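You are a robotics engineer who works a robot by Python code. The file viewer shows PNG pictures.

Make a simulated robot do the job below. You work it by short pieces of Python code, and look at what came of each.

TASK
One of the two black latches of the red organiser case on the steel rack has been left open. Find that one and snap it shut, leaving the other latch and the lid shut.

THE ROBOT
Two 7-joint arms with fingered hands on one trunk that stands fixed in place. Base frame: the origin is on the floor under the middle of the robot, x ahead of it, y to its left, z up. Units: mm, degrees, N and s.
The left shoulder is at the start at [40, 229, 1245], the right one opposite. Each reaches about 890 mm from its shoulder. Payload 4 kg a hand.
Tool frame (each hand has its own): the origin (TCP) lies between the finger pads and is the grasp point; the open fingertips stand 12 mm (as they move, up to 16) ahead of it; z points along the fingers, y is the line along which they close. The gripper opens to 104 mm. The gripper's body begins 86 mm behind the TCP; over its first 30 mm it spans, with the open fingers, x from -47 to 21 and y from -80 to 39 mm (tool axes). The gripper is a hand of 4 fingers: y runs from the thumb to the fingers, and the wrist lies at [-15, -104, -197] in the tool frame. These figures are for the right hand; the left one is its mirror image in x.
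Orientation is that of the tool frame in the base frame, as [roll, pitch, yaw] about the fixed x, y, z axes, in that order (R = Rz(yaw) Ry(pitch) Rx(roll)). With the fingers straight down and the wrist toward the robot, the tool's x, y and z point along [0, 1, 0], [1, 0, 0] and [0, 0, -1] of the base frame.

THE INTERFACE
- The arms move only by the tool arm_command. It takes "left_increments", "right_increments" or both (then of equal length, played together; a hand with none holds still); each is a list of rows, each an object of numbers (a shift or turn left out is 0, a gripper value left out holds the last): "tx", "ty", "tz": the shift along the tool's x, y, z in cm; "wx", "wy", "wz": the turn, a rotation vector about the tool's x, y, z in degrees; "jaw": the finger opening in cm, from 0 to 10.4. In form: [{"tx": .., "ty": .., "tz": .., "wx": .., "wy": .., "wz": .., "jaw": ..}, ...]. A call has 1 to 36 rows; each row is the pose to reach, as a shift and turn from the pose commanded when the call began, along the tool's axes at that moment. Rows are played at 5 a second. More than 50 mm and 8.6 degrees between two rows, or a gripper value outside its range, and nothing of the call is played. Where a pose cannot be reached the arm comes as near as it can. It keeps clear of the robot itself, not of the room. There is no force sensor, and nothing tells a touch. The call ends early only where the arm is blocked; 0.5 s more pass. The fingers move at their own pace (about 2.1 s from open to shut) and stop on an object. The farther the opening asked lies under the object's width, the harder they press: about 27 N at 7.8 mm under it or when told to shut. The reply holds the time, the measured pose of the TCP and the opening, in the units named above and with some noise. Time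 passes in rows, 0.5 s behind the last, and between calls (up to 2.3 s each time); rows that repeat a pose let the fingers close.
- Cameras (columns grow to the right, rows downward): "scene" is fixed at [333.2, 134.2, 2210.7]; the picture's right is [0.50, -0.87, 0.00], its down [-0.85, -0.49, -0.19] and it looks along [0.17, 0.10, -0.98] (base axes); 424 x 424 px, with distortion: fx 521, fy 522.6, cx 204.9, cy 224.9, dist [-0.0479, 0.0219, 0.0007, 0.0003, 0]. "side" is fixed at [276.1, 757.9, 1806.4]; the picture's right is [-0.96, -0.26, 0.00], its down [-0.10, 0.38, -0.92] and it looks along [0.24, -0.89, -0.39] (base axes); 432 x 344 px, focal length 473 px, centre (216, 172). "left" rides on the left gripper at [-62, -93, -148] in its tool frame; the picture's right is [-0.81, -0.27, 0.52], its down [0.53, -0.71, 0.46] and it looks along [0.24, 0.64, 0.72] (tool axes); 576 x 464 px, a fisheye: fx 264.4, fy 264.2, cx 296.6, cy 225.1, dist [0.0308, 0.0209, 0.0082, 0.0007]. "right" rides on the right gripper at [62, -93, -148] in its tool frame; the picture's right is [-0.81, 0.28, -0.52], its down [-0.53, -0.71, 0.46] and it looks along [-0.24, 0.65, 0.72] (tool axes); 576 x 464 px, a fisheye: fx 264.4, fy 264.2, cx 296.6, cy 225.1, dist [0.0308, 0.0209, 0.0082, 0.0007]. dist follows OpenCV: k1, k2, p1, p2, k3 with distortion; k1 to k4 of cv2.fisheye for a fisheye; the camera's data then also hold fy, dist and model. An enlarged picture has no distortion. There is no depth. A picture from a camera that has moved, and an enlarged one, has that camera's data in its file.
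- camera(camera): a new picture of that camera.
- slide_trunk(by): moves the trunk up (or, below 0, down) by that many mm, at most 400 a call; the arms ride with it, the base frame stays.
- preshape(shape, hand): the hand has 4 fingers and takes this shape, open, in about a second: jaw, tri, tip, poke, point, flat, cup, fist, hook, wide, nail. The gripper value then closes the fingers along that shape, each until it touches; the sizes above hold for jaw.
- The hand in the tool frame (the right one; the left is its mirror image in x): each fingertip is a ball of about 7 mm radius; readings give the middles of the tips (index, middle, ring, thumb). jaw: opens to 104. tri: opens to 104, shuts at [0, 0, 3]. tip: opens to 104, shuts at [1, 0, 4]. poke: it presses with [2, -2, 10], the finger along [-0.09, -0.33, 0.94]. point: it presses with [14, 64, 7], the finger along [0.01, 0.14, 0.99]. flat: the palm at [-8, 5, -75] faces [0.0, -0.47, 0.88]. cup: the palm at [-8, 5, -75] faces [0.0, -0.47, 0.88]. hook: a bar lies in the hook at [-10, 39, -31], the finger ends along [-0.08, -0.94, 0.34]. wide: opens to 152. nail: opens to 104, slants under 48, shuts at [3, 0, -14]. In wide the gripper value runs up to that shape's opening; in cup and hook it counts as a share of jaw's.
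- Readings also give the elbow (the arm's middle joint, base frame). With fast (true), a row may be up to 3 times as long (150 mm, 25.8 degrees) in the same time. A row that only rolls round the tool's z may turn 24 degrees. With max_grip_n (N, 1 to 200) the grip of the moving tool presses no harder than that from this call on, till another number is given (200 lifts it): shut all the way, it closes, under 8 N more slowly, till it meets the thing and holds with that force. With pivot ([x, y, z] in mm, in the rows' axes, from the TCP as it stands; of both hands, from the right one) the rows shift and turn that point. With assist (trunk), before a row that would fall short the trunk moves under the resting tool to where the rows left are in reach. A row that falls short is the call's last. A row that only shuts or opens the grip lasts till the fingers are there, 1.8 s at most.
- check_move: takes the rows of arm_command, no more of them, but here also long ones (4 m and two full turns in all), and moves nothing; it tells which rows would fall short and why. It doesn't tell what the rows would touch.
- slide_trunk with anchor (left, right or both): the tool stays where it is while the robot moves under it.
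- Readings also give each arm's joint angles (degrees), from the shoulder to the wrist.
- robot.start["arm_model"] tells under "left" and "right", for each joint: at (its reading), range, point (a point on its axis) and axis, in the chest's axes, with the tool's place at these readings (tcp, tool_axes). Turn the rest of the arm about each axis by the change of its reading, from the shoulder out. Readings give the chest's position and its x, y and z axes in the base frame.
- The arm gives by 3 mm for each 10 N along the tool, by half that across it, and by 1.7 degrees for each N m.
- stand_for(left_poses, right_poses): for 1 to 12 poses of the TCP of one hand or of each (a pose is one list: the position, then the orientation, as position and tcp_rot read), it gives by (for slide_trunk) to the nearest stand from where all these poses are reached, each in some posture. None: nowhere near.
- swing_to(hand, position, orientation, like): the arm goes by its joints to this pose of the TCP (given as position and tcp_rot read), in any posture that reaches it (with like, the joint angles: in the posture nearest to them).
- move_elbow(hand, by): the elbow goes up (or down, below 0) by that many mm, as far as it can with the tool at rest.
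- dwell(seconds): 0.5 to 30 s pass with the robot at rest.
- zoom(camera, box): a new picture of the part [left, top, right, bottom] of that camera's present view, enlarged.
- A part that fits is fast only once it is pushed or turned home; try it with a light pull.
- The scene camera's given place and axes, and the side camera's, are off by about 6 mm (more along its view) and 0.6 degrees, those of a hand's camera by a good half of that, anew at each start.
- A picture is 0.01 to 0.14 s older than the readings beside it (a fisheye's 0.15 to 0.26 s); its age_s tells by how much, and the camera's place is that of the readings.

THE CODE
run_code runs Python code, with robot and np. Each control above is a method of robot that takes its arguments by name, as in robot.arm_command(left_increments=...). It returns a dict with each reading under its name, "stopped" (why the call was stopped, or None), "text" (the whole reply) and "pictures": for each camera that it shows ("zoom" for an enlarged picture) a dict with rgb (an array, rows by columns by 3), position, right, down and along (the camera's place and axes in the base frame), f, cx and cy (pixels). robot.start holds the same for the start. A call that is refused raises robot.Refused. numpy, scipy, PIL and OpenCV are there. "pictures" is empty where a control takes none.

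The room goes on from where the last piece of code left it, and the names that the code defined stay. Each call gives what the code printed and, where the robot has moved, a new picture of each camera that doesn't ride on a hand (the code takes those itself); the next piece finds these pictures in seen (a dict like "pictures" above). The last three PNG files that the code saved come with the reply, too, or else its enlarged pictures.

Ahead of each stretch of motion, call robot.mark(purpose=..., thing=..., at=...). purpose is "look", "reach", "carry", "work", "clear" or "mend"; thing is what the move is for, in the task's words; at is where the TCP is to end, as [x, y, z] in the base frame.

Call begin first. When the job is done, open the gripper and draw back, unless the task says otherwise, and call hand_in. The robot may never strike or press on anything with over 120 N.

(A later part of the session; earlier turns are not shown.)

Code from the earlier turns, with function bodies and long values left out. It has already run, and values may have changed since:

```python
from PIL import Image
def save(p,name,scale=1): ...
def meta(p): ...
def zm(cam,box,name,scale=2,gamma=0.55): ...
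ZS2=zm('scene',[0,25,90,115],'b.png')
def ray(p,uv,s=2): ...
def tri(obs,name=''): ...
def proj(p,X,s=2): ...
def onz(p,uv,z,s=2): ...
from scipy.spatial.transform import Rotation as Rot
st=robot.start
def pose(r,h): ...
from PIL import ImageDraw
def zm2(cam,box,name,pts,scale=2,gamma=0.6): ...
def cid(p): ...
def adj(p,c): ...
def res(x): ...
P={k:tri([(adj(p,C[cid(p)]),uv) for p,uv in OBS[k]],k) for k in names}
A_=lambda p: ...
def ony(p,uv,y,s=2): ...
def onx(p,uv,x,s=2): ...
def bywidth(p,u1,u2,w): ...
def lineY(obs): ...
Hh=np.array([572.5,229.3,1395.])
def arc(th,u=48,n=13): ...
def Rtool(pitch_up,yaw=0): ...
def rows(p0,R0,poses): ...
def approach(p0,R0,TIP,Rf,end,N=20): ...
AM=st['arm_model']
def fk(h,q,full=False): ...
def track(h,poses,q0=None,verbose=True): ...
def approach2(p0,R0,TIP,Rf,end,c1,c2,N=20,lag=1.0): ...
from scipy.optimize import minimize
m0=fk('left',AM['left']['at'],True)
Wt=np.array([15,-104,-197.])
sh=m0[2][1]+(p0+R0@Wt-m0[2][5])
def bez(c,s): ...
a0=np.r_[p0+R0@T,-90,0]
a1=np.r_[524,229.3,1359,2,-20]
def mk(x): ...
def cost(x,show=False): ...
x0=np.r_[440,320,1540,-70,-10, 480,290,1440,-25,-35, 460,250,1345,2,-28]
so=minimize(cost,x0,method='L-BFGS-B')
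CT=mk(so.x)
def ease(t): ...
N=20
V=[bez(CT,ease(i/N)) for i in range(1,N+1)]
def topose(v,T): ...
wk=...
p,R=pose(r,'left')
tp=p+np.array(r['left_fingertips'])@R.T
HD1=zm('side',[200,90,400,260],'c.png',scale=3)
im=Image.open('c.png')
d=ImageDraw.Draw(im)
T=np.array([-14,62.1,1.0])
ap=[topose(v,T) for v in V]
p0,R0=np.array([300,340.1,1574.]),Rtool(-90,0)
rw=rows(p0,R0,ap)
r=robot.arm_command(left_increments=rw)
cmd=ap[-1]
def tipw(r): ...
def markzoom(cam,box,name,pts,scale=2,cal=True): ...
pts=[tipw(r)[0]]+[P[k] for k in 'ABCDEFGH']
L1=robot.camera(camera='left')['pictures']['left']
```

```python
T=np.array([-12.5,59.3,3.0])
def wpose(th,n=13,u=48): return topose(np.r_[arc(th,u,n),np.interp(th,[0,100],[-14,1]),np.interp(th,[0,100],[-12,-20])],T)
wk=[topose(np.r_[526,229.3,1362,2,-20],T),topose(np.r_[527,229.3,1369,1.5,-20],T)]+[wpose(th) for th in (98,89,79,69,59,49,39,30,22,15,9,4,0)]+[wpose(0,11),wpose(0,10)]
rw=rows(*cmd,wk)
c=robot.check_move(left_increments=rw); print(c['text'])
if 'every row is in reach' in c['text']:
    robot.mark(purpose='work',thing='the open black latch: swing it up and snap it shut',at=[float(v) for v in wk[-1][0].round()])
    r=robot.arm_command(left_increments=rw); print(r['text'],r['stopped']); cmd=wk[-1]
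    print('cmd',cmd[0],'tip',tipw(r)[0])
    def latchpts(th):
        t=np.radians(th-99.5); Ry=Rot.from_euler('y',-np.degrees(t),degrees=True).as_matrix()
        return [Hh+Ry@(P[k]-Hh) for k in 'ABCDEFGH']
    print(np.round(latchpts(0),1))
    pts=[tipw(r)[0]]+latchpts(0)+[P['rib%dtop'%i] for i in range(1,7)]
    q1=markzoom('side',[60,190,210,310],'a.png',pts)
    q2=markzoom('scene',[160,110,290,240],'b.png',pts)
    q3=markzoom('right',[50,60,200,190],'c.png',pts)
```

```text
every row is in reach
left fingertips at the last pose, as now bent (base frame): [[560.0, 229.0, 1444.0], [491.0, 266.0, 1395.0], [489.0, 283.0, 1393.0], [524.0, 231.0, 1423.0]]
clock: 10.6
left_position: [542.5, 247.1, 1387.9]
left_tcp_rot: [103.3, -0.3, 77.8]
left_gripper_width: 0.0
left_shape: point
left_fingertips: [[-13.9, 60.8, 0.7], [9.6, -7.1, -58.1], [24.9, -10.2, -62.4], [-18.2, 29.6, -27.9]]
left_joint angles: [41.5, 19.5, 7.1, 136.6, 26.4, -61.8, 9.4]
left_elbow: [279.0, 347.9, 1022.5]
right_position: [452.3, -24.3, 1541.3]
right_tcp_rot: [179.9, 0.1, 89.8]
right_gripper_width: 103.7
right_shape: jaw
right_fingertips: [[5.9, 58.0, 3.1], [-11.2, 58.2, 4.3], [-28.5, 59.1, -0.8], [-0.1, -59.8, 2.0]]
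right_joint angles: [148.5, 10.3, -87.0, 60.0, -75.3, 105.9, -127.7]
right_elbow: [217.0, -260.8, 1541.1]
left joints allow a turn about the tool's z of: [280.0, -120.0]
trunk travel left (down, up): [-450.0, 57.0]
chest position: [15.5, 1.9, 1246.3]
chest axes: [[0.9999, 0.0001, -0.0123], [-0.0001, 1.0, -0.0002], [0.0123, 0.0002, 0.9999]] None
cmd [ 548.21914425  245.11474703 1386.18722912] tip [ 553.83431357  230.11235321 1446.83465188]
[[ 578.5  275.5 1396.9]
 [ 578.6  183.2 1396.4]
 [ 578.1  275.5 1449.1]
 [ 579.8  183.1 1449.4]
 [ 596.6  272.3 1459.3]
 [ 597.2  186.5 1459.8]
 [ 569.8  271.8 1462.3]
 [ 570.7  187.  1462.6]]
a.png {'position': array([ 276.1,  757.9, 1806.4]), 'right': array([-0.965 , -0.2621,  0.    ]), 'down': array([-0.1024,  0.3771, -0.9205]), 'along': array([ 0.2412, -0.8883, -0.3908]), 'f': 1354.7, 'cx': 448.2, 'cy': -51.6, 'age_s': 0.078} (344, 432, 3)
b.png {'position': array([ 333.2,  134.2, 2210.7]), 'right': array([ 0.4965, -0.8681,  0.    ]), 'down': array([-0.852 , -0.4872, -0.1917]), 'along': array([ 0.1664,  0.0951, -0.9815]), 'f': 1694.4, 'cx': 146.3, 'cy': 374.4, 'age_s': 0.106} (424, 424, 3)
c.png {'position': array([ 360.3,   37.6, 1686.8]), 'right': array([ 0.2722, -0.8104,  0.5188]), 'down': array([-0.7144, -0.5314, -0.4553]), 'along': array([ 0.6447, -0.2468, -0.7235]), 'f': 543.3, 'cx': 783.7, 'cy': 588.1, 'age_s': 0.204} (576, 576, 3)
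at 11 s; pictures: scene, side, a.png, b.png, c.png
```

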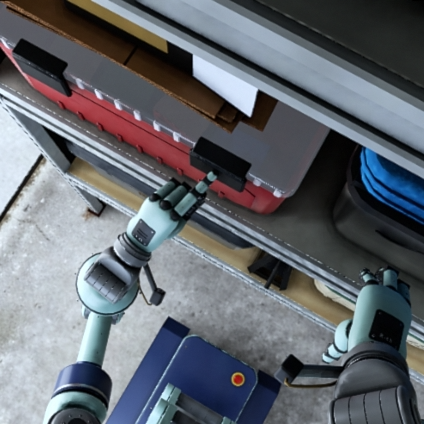

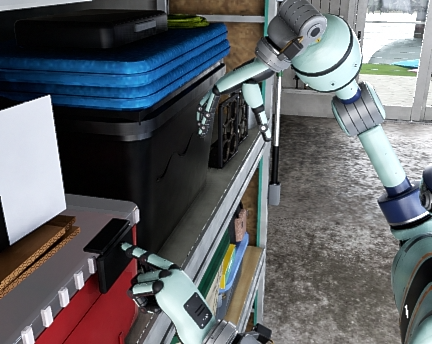

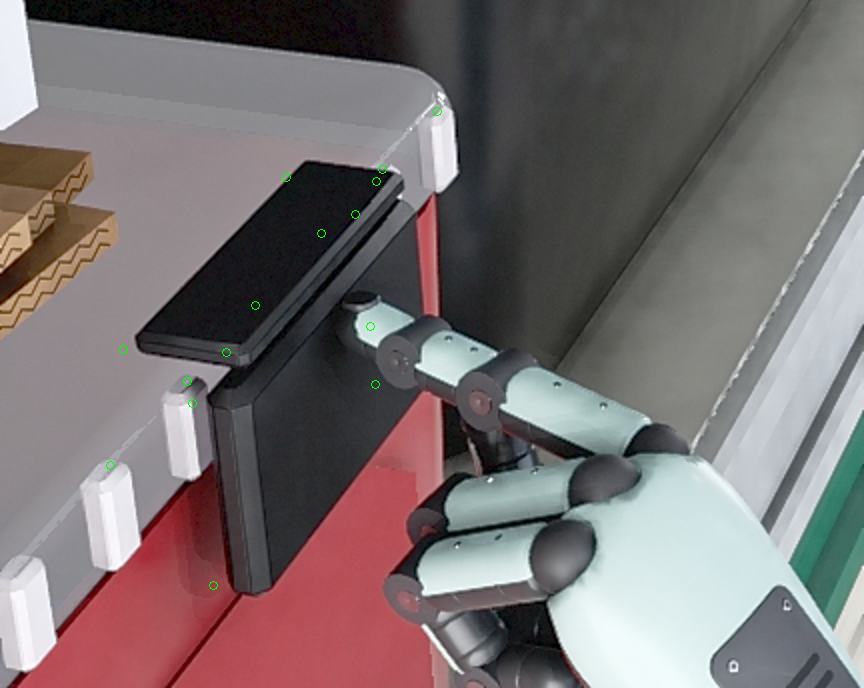

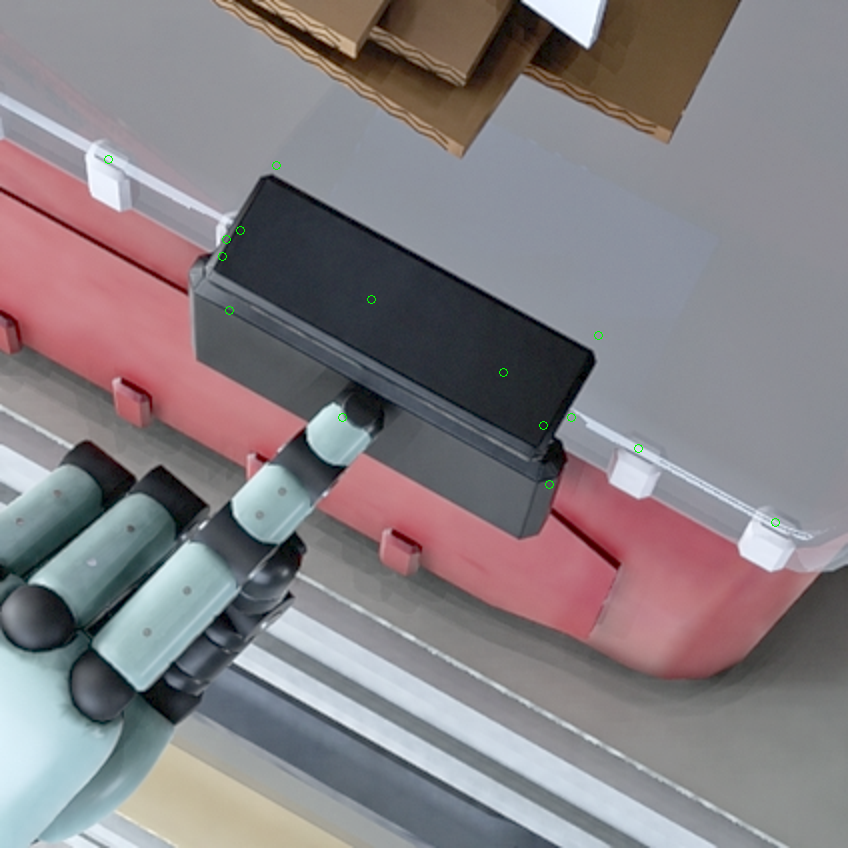

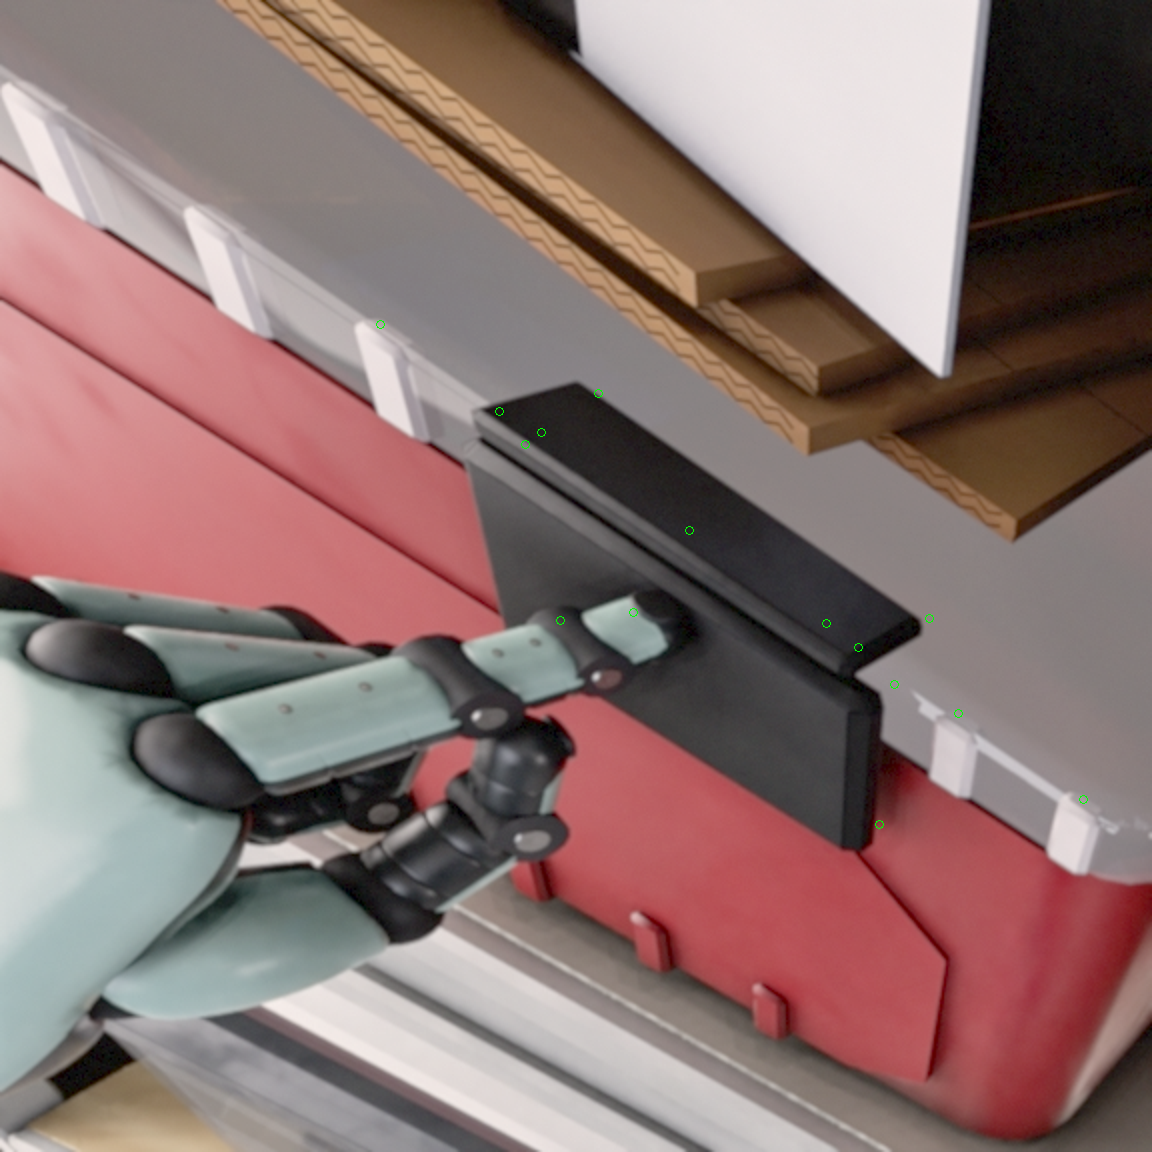

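```python
O2={'lip in +y':[(q1,(141,335)),(q2,(267,181)),(q3,(576,383))],
'lip out +y':[(q1,(240,344)),(q2,(212,274)),(q3,(480,410))],
'lip in -y':[(q1,(305,162)),(q2,(590,358)),(q3,(912,619))],
'lip out -y':[(q1,(395,170)),(q2,(535,447)),(q3,(840,657))],
'pl top +y':[(q1,(253,404)),(q2,(195,295)),(q3,(467,462))],
'pl bot +y':[(q1,(272,586)),(q2,(197,360))],
'pl top -y':[(q1,(417,212)),(q2,(533,479)),(q3,(848,710))],
'pl bot -y':[(q2,(521,537)),(q3,(842,846))]}
P2={k:tri([(A_(p),uv) for p,uv in v],k) for k,v in O2.items()}
q=A_(ZS2)
zl=1462.5
print('other latch lip',[onz(q,uv,zl).round(1) for uv in[(207,133),(627,361),(121,252),(543,485)]])
print('other plate bottom',[onz(q,uv,1396.5).round(1) for uv in[(217,445),(641,678)]],'top',[onz(q,uv,1449).round(1) for uv in[(123,297),(571,545)]])
qa=zm('side',[75,230,135,300],'a.png')
qb=zm('scene',[185,125,260,200],'b.png')
qc=zm('scene',[5,30,80,105],'c.png')
```

```text
lip in +y [ 591.1  271.9 1463.6] [[0.5, 0.2, 0.2], [-0.3, -0.4, -0.2], [-0.3, 0.2, -0.1]]
lip out +y [ 565.   271.4 1464.5] [[0.9, 0.2, 0.5], [-0.7, -0.2, -0.3], [-0.2, -0.1, -0.2]]
lip in -y [ 590.3  185.7 1464.1] [[1.3, 0.2, 0.9], [-0.4, -0.6, -0.2], [-0.9, 0.4, -0.7]]
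lip out -y [ 564.4  186.1 1465.1] [[1.2, -0.0, 1.0], [0.1, -0.2, 0.0], [-1.2, 0.2, -1.0]]
pl top +y [ 562.1  274.6 1450.6] [[0.4, -0.0, 0.4], [-0.2, 0.1, -0.0], [-0.2, -0.1, -0.3]]
pl bot +y [ 562.4  275.5 1399.6] [[0.1, 0.0, 0.0], [-0.1, -0.0, -0.0]]
pl top -y [ 561.5  183.  1451.9] [[0.3, -0.1, 0.4], [-0.1, 0.6, 0.0], [-0.2, -0.4, -0.4]]
pl bot -y [ 562.   182.7 1400. ] [[0.1, -0.1, 0.0], [-0.1, 0.1, -0.0]]
other latch lip [array([ 595.3,  604. , 1462.5]), array([ 595. ,  518.2, 1462.5]), array([ 569.3,  604.3, 1462.5]), array([ 568.6,  518.2, 1462.5])]
other plate bottom [array([ 565.8,  608.9, 1396.5]), array([ 565.5,  516.1, 1396.5])] top [array([ 566.5,  607.7, 1449. ]), array([ 565.6,  514.9, 1449. ])]
a.png {'position': array([ 276.1,  757.9, 1806.4]), 'right': array([-0.965 , -0.2621,  0.    ]), 'down': array([-0.1024,  0.3771, -0.9205]), 'along': array([ 0.2412, -0.8883, -0.3908]), 'f': 2322.3, 'cx': 761.5, 'cy': -285.0, 'age_s': 0.078} (344, 432, 3)
b.png {'position': array([ 333.2,  134.2, 2210.7]), 'right': array([ 0.4965, -0.8681,  0.    ]), 'down': array([-0.852 , -0.4872, -0.1917]), 'along': array([ 0.1664,  0.0951, -0.9815]), 'f': 2941.3, 'cx': 112.3, 'cy': 563.9, 'age_s': 0.106} (424, 424, 3)
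c.png {'position': array([ 333.2,  134.2, 2210.7]), 'right': array([ 0.4965, -0.8681,  0.    ]), 'down': array([-0.852 , -0.4872, -0.1917]), 'along': array([ 0.1664,  0.0951, -0.9815]), 'f': 2872.1, 'cx': 1116.4, 'cy': 1086.1, 'age_s': 0.106} (424, 424, 3)
at 11 s; pictures: a.png, b.png, c.png
```

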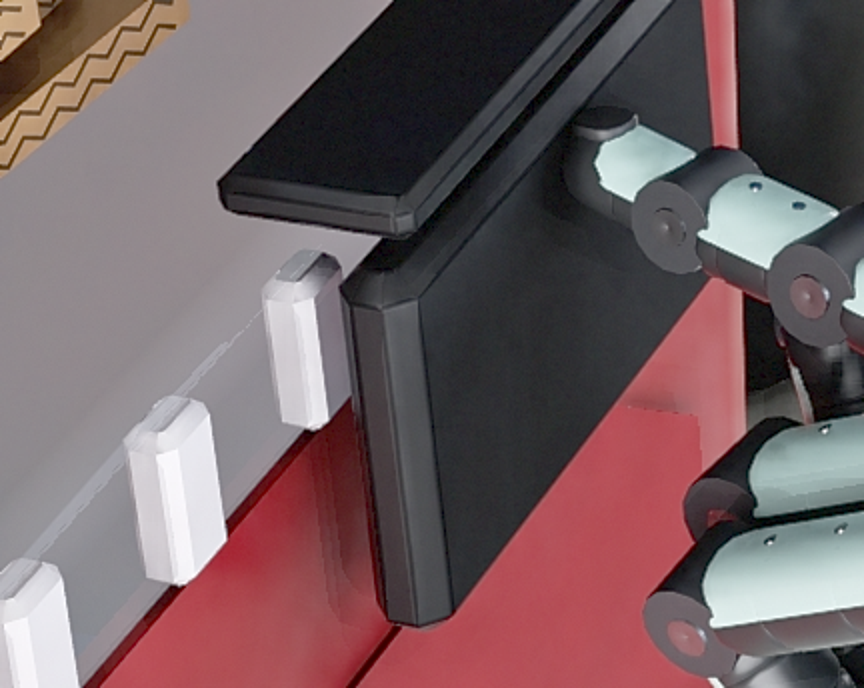

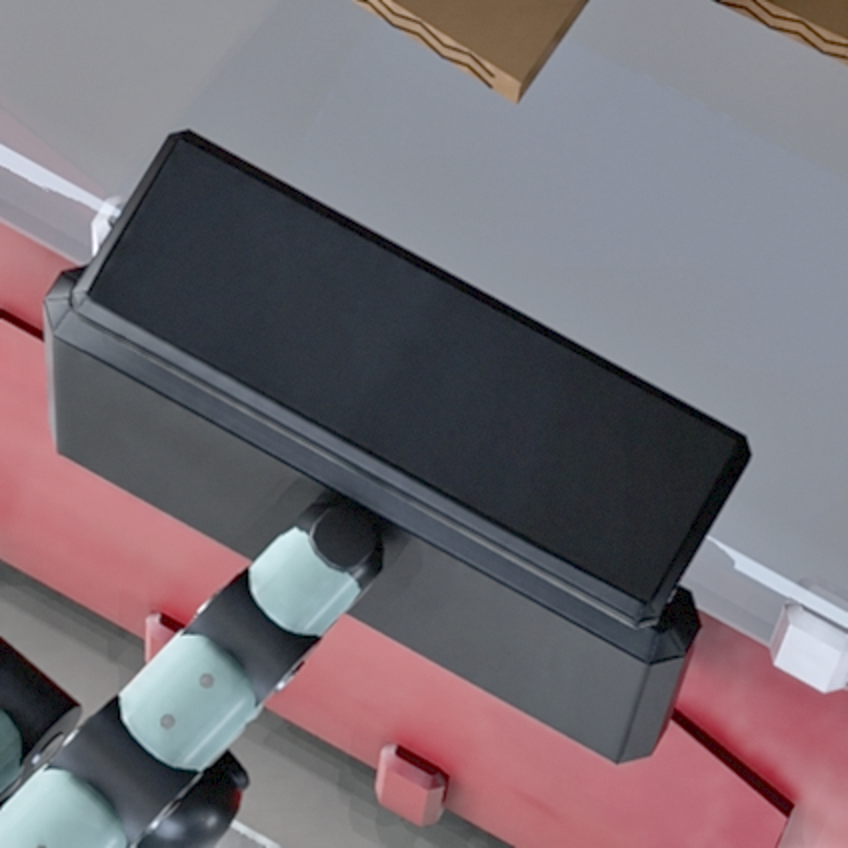

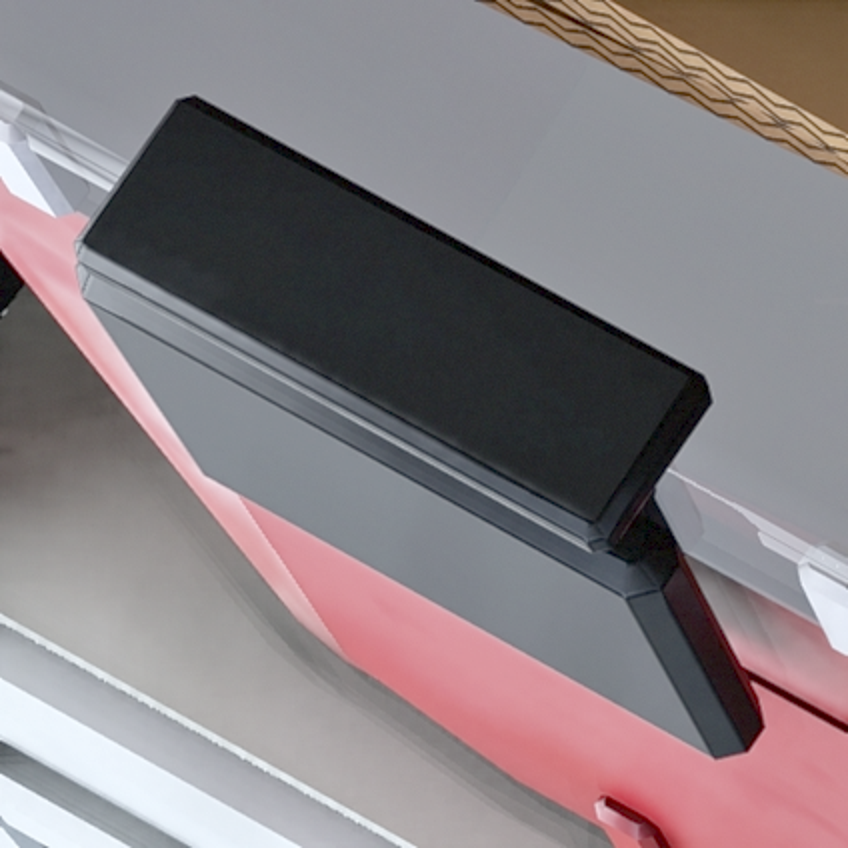

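```python
b0=np.r_[arc(0,48,10),-14,-12]; b3=np.r_[465,280,1455,-22,-27]
CB=[b0,np.r_[530,232,1443,-14,-13],np.r_[495,255,1448,-18,-22],b3]
bk=[topose(bez(CB,ease(i/8)),T) for i in range(1,9)]
rw=rows(*cmd,bk)
c=robot.check_move(left_increments=rw); print(c['text'])
if 'every row is in reach' in c['text']:
    robot.mark(purpose='clear',thing='the shut black latch',at=[float(v) for v in bk[-1][0].round()])
    r=robot.arm_command(left_increments=rw); print(r['text'],r['stopped']); cmd=bk[-1]
    pts=list(P2.values())+[P['rib%dtop'%i] for i in range(1,7)]
    q1=markzoom('side',[60,190,210,310],'a.png',pts)
    q2=markzoom('scene',[160,110,290,240],'b.png',pts)
    q3=markzoom('left',[130,30,450,290],'c.png',[])
```

```text
every row is in reach
left fingertips at the last pose, as now bent (base frame): [[461.0, 279.0, 1458.0], [400.0, 336.0, 1417.0], [402.0, 353.0, 1416.0], [426.0, 293.0, 1440.0]]
clock: 12.7
left_position: [448.9, 300.4, 1400.4]
left_tcp_rot: [111.7, -0.2, 63.1]
left_gripper_width: 0.0
left_shape: point
left_fingertips: [[-14.0, 62.7, 0.0], [9.6, -7.1, -58.1], [24.9, -10.2, -62.4], [-18.2, 29.6, -27.9]]
left_joint angles: [42.9, 35.7, 28.9, 136.1, 68.8, -74.8, 9.7]
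left_elbow: [244.7, 441.2, 1064.2]
right_position: [452.6, -24.7, 1541.2]
right_tcp_rot: [180.0, 0.1, 89.8]
right_gripper_width: 103.7
right_shape: jaw
right_fingertips: [[5.9, 58.0, 3.1], [-11.2, 58.2, 4.3], [-28.5, 59.1, -0.8], [-0.1, -59.8, 2.0]]
right_joint angles: [148.6, 10.2, -87.0, 59.6, -75.3, 106.0, -127.8]
right_elbow: [218.8, -259.5, 1539.4]
left joints allow a turn about the tool's z of: [200.0, -130.0]
trunk travel left (down, up): [-450.0, 57.0]
chest position: [15.9, 1.0, 1245.0]
chest axes: [[0.9999, 0.0001, -0.0134], [-0.0001, 1.0, -0.0001], [0.0134, 0.0001, 0.9999]] None
a.png {'position': array([ 276.1,  757.9, 1806.4]), 'right': array([-0.965 , -0.2621,  0.    ]), 'down': array([-0.1024,  0.3771, -0.9205]), 'along': array([ 0.2412, -0.8883, -0.3908]), 'f': 1354.7, 'cx': 448.2, 'cy': -51.6, 'age_s': 0.07} (344, 432, 3)
b.png {'position': array([ 333.2,  134.2, 2210.7]), 'right': array([ 0.4965, -0.8681,  0.    ]), 'down': array([-0.852 , -0.4872, -0.1917]), 'along': array([ 0.1664,  0.0951, -0.9815]), 'f': 1694.4, 'cx': 146.3, 'cy': 374.4, 'age_s': 0.098} (424, 424, 3)
c.png {'position': array([ 266.4,  322.9, 1368.6]), 'right': array([-0.0304, -0.8923, -0.4503]), 'down': array([ 0.3845,  0.4055, -0.8293]), 'along': array([ 0.9226, -0.1984,  0.3308]), 'f': 350.4, 'cx': 302.9, 'cy': 415.6, 'age_s': 0.229} (576, 576, 3)
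at 13 s; pictures: scene, side, a.png, b.png, c.png
```

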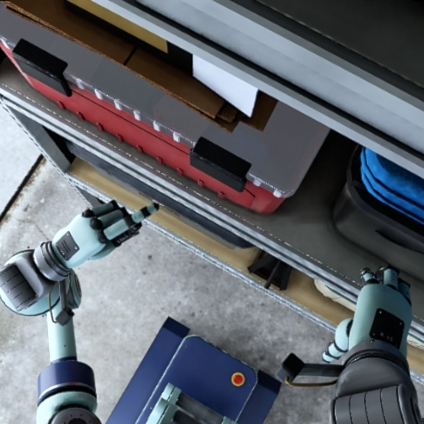

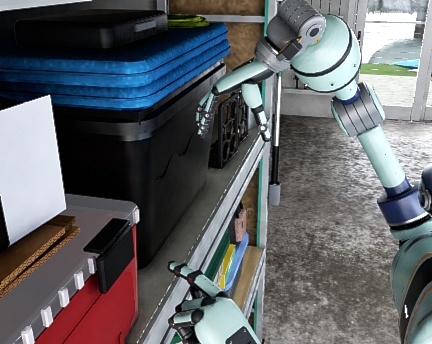

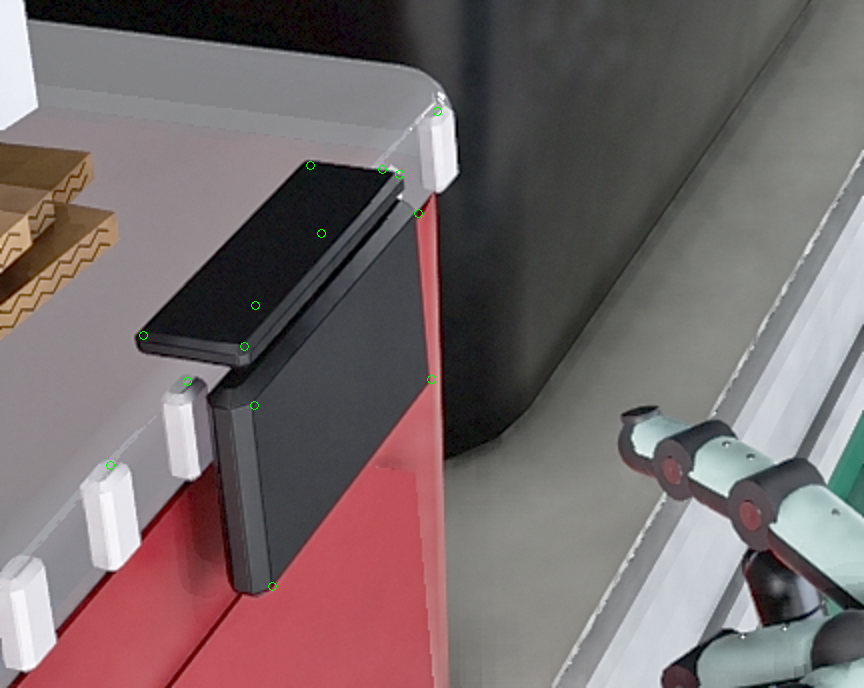

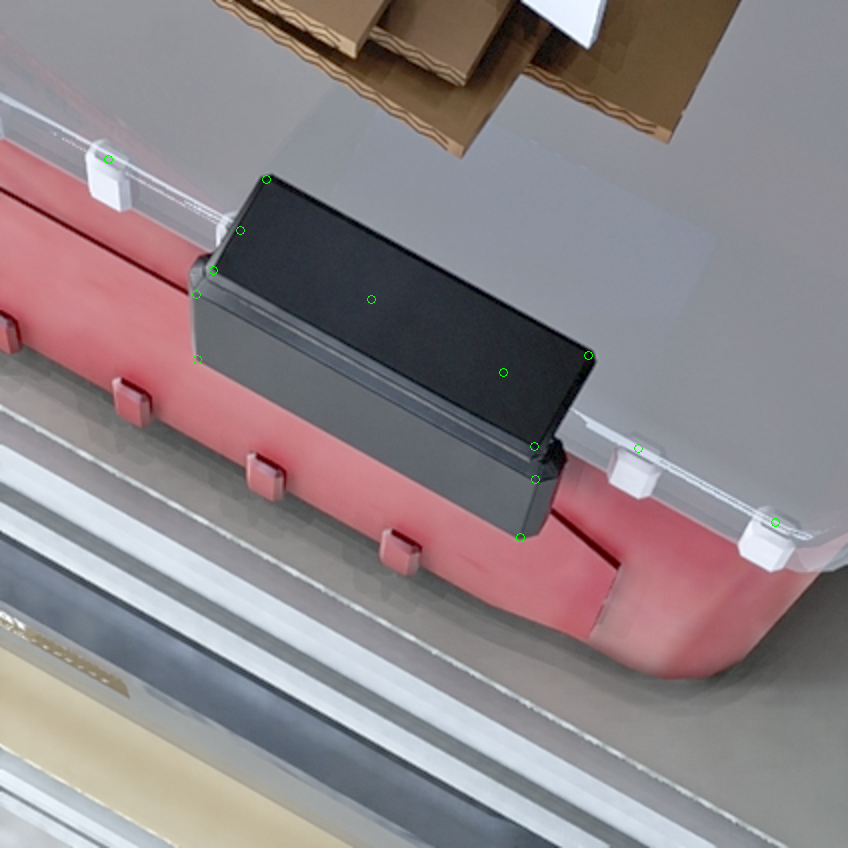

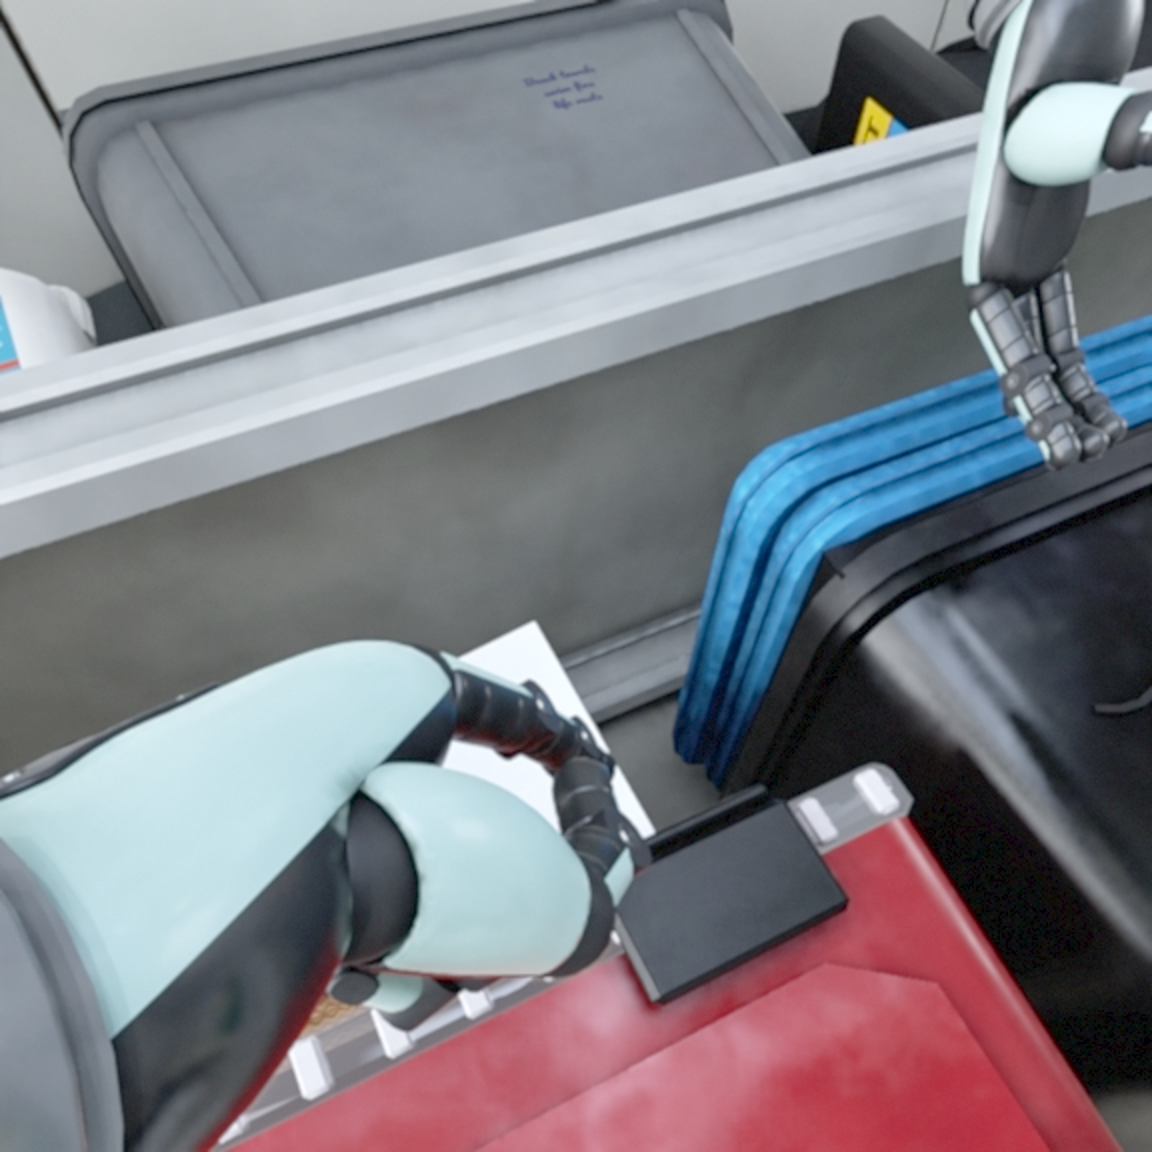

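```python
robot.mark(purpose='clear',thing='the shut black latch',at=[float(v) for v in np.round(r['left_position'])])
r=robot.preshape(shape='jaw',hand='left'); print(r['text']); print(tipw(r).round())
qf=zm('scene',[0,0,320,260],'a.png',gamma=0.7)
q1=markzoom('side',[60,190,210,310],'b.png',pts)
```

```text
clock: 13.6
left_position: [448.5, 300.2, 1400.3]
left_tcp_rot: [111.8, -0.3, 63.2]
left_gripper_width: 93.1
left_shape: jaw
left_fingertips: [[-6.9, 58.7, 2.9], [11.3, 50.4, 5.2], [27.1, 49.4, 2.3], [-2.3, -53.5, 3.6]]
left_joint angles: [42.9, 35.7, 28.9, 136.2, 68.8, -74.9, 9.8]
left_elbow: [244.7, 441.2, 1064.2]
right_position: [452.6, -24.7, 1541.2]
right_tcp_rot: [180.0, 0.1, 89.8]
right_gripper_width: 103.7
right_shape: jaw
right_fingertips: [[5.9, 58.0, 3.1], [-11.2, 58.2, 4.3], [-28.5, 59.1, -0.8], [-0.1, -59.8, 2.0]]
right_joint angles: [148.6, 10.2, -87.0, 59.6, -75.3, 106.0, -127.8]
right_elbow: [218.8, -259.5, 1539.4]
trunk travel left (down, up): [-450.0, 57.0]
chest position: [15.9, 0.9, 1245.0]
chest axes: [[0.9999, 0.0001, -0.0135], [-0.0001, 1.0, 0.0], [0.0135, 0.0, 0.9999]]
[[ 467.  283. 1454.]
 [ 475.  299. 1445.]
 [ 479.  315. 1445.]
 [ 433.  306. 1349.]]
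a.png {'position': array([ 333.2,  134.2, 2210.7]), 'right': array([ 0.4965, -0.8681,  0.    ]), 'down': array([-0.852 , -0.4872, -0.1917]), 'along': array([ 0.1664,  0.0951, -0.9815]), 'f': 681.0, 'cx': 271.9, 'cy': 297.4, 'age_s': 0.083} (424, 424, 3)
b.png {'position': array([ 276.1,  757.9, 1806.4]), 'right': array([-0.965 , -0.2621,  0.    ]), 'down': array([-0.1024,  0.3771, -0.9205]), 'along': array([ 0.2412, -0.8883, -0.3908]), 'f': 1354.7, 'cx': 448.2, 'cy': -51.6, 'age_s': 0.071} (344, 432, 3)
at 16 s; pictures: scene, side, a.png, b.png
```

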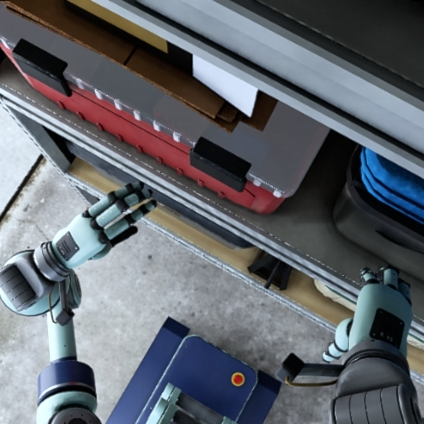

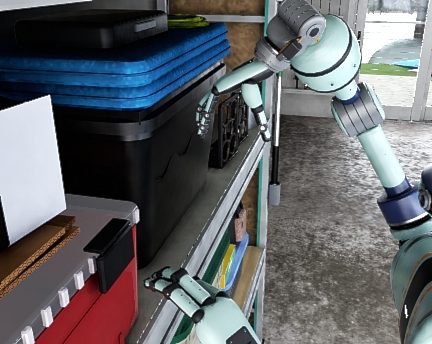

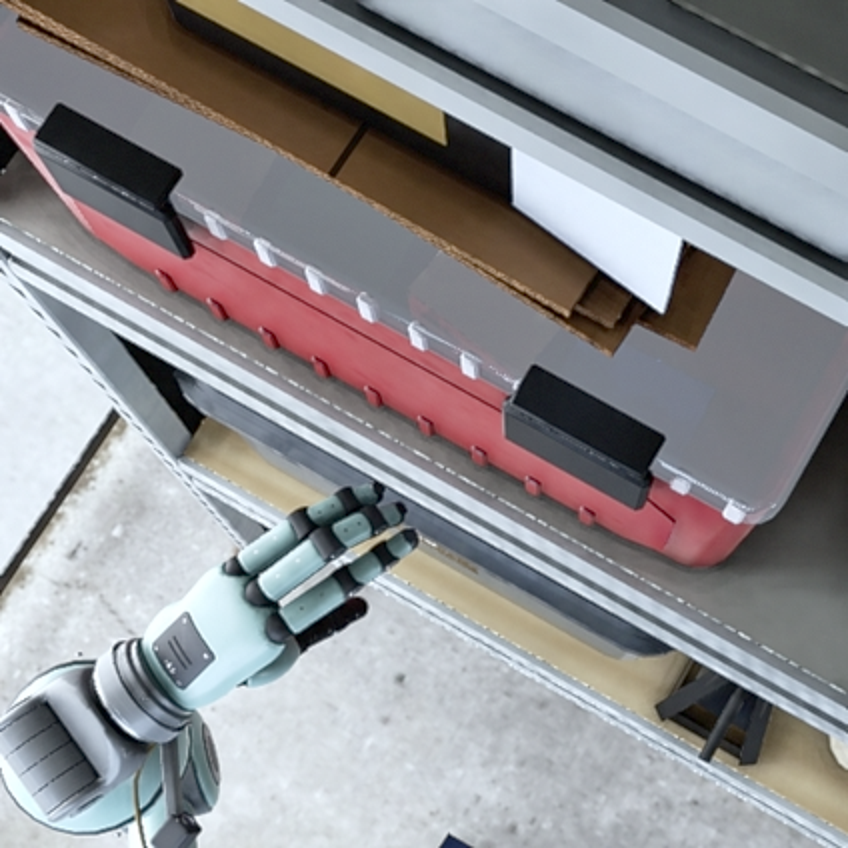

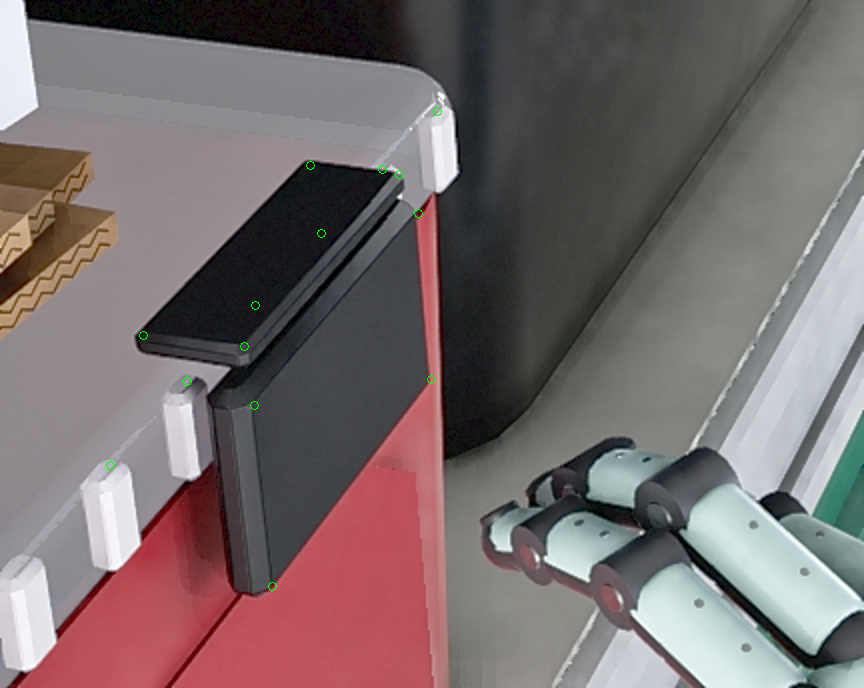

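Request:
hand_in()

```text
Handed in.
```

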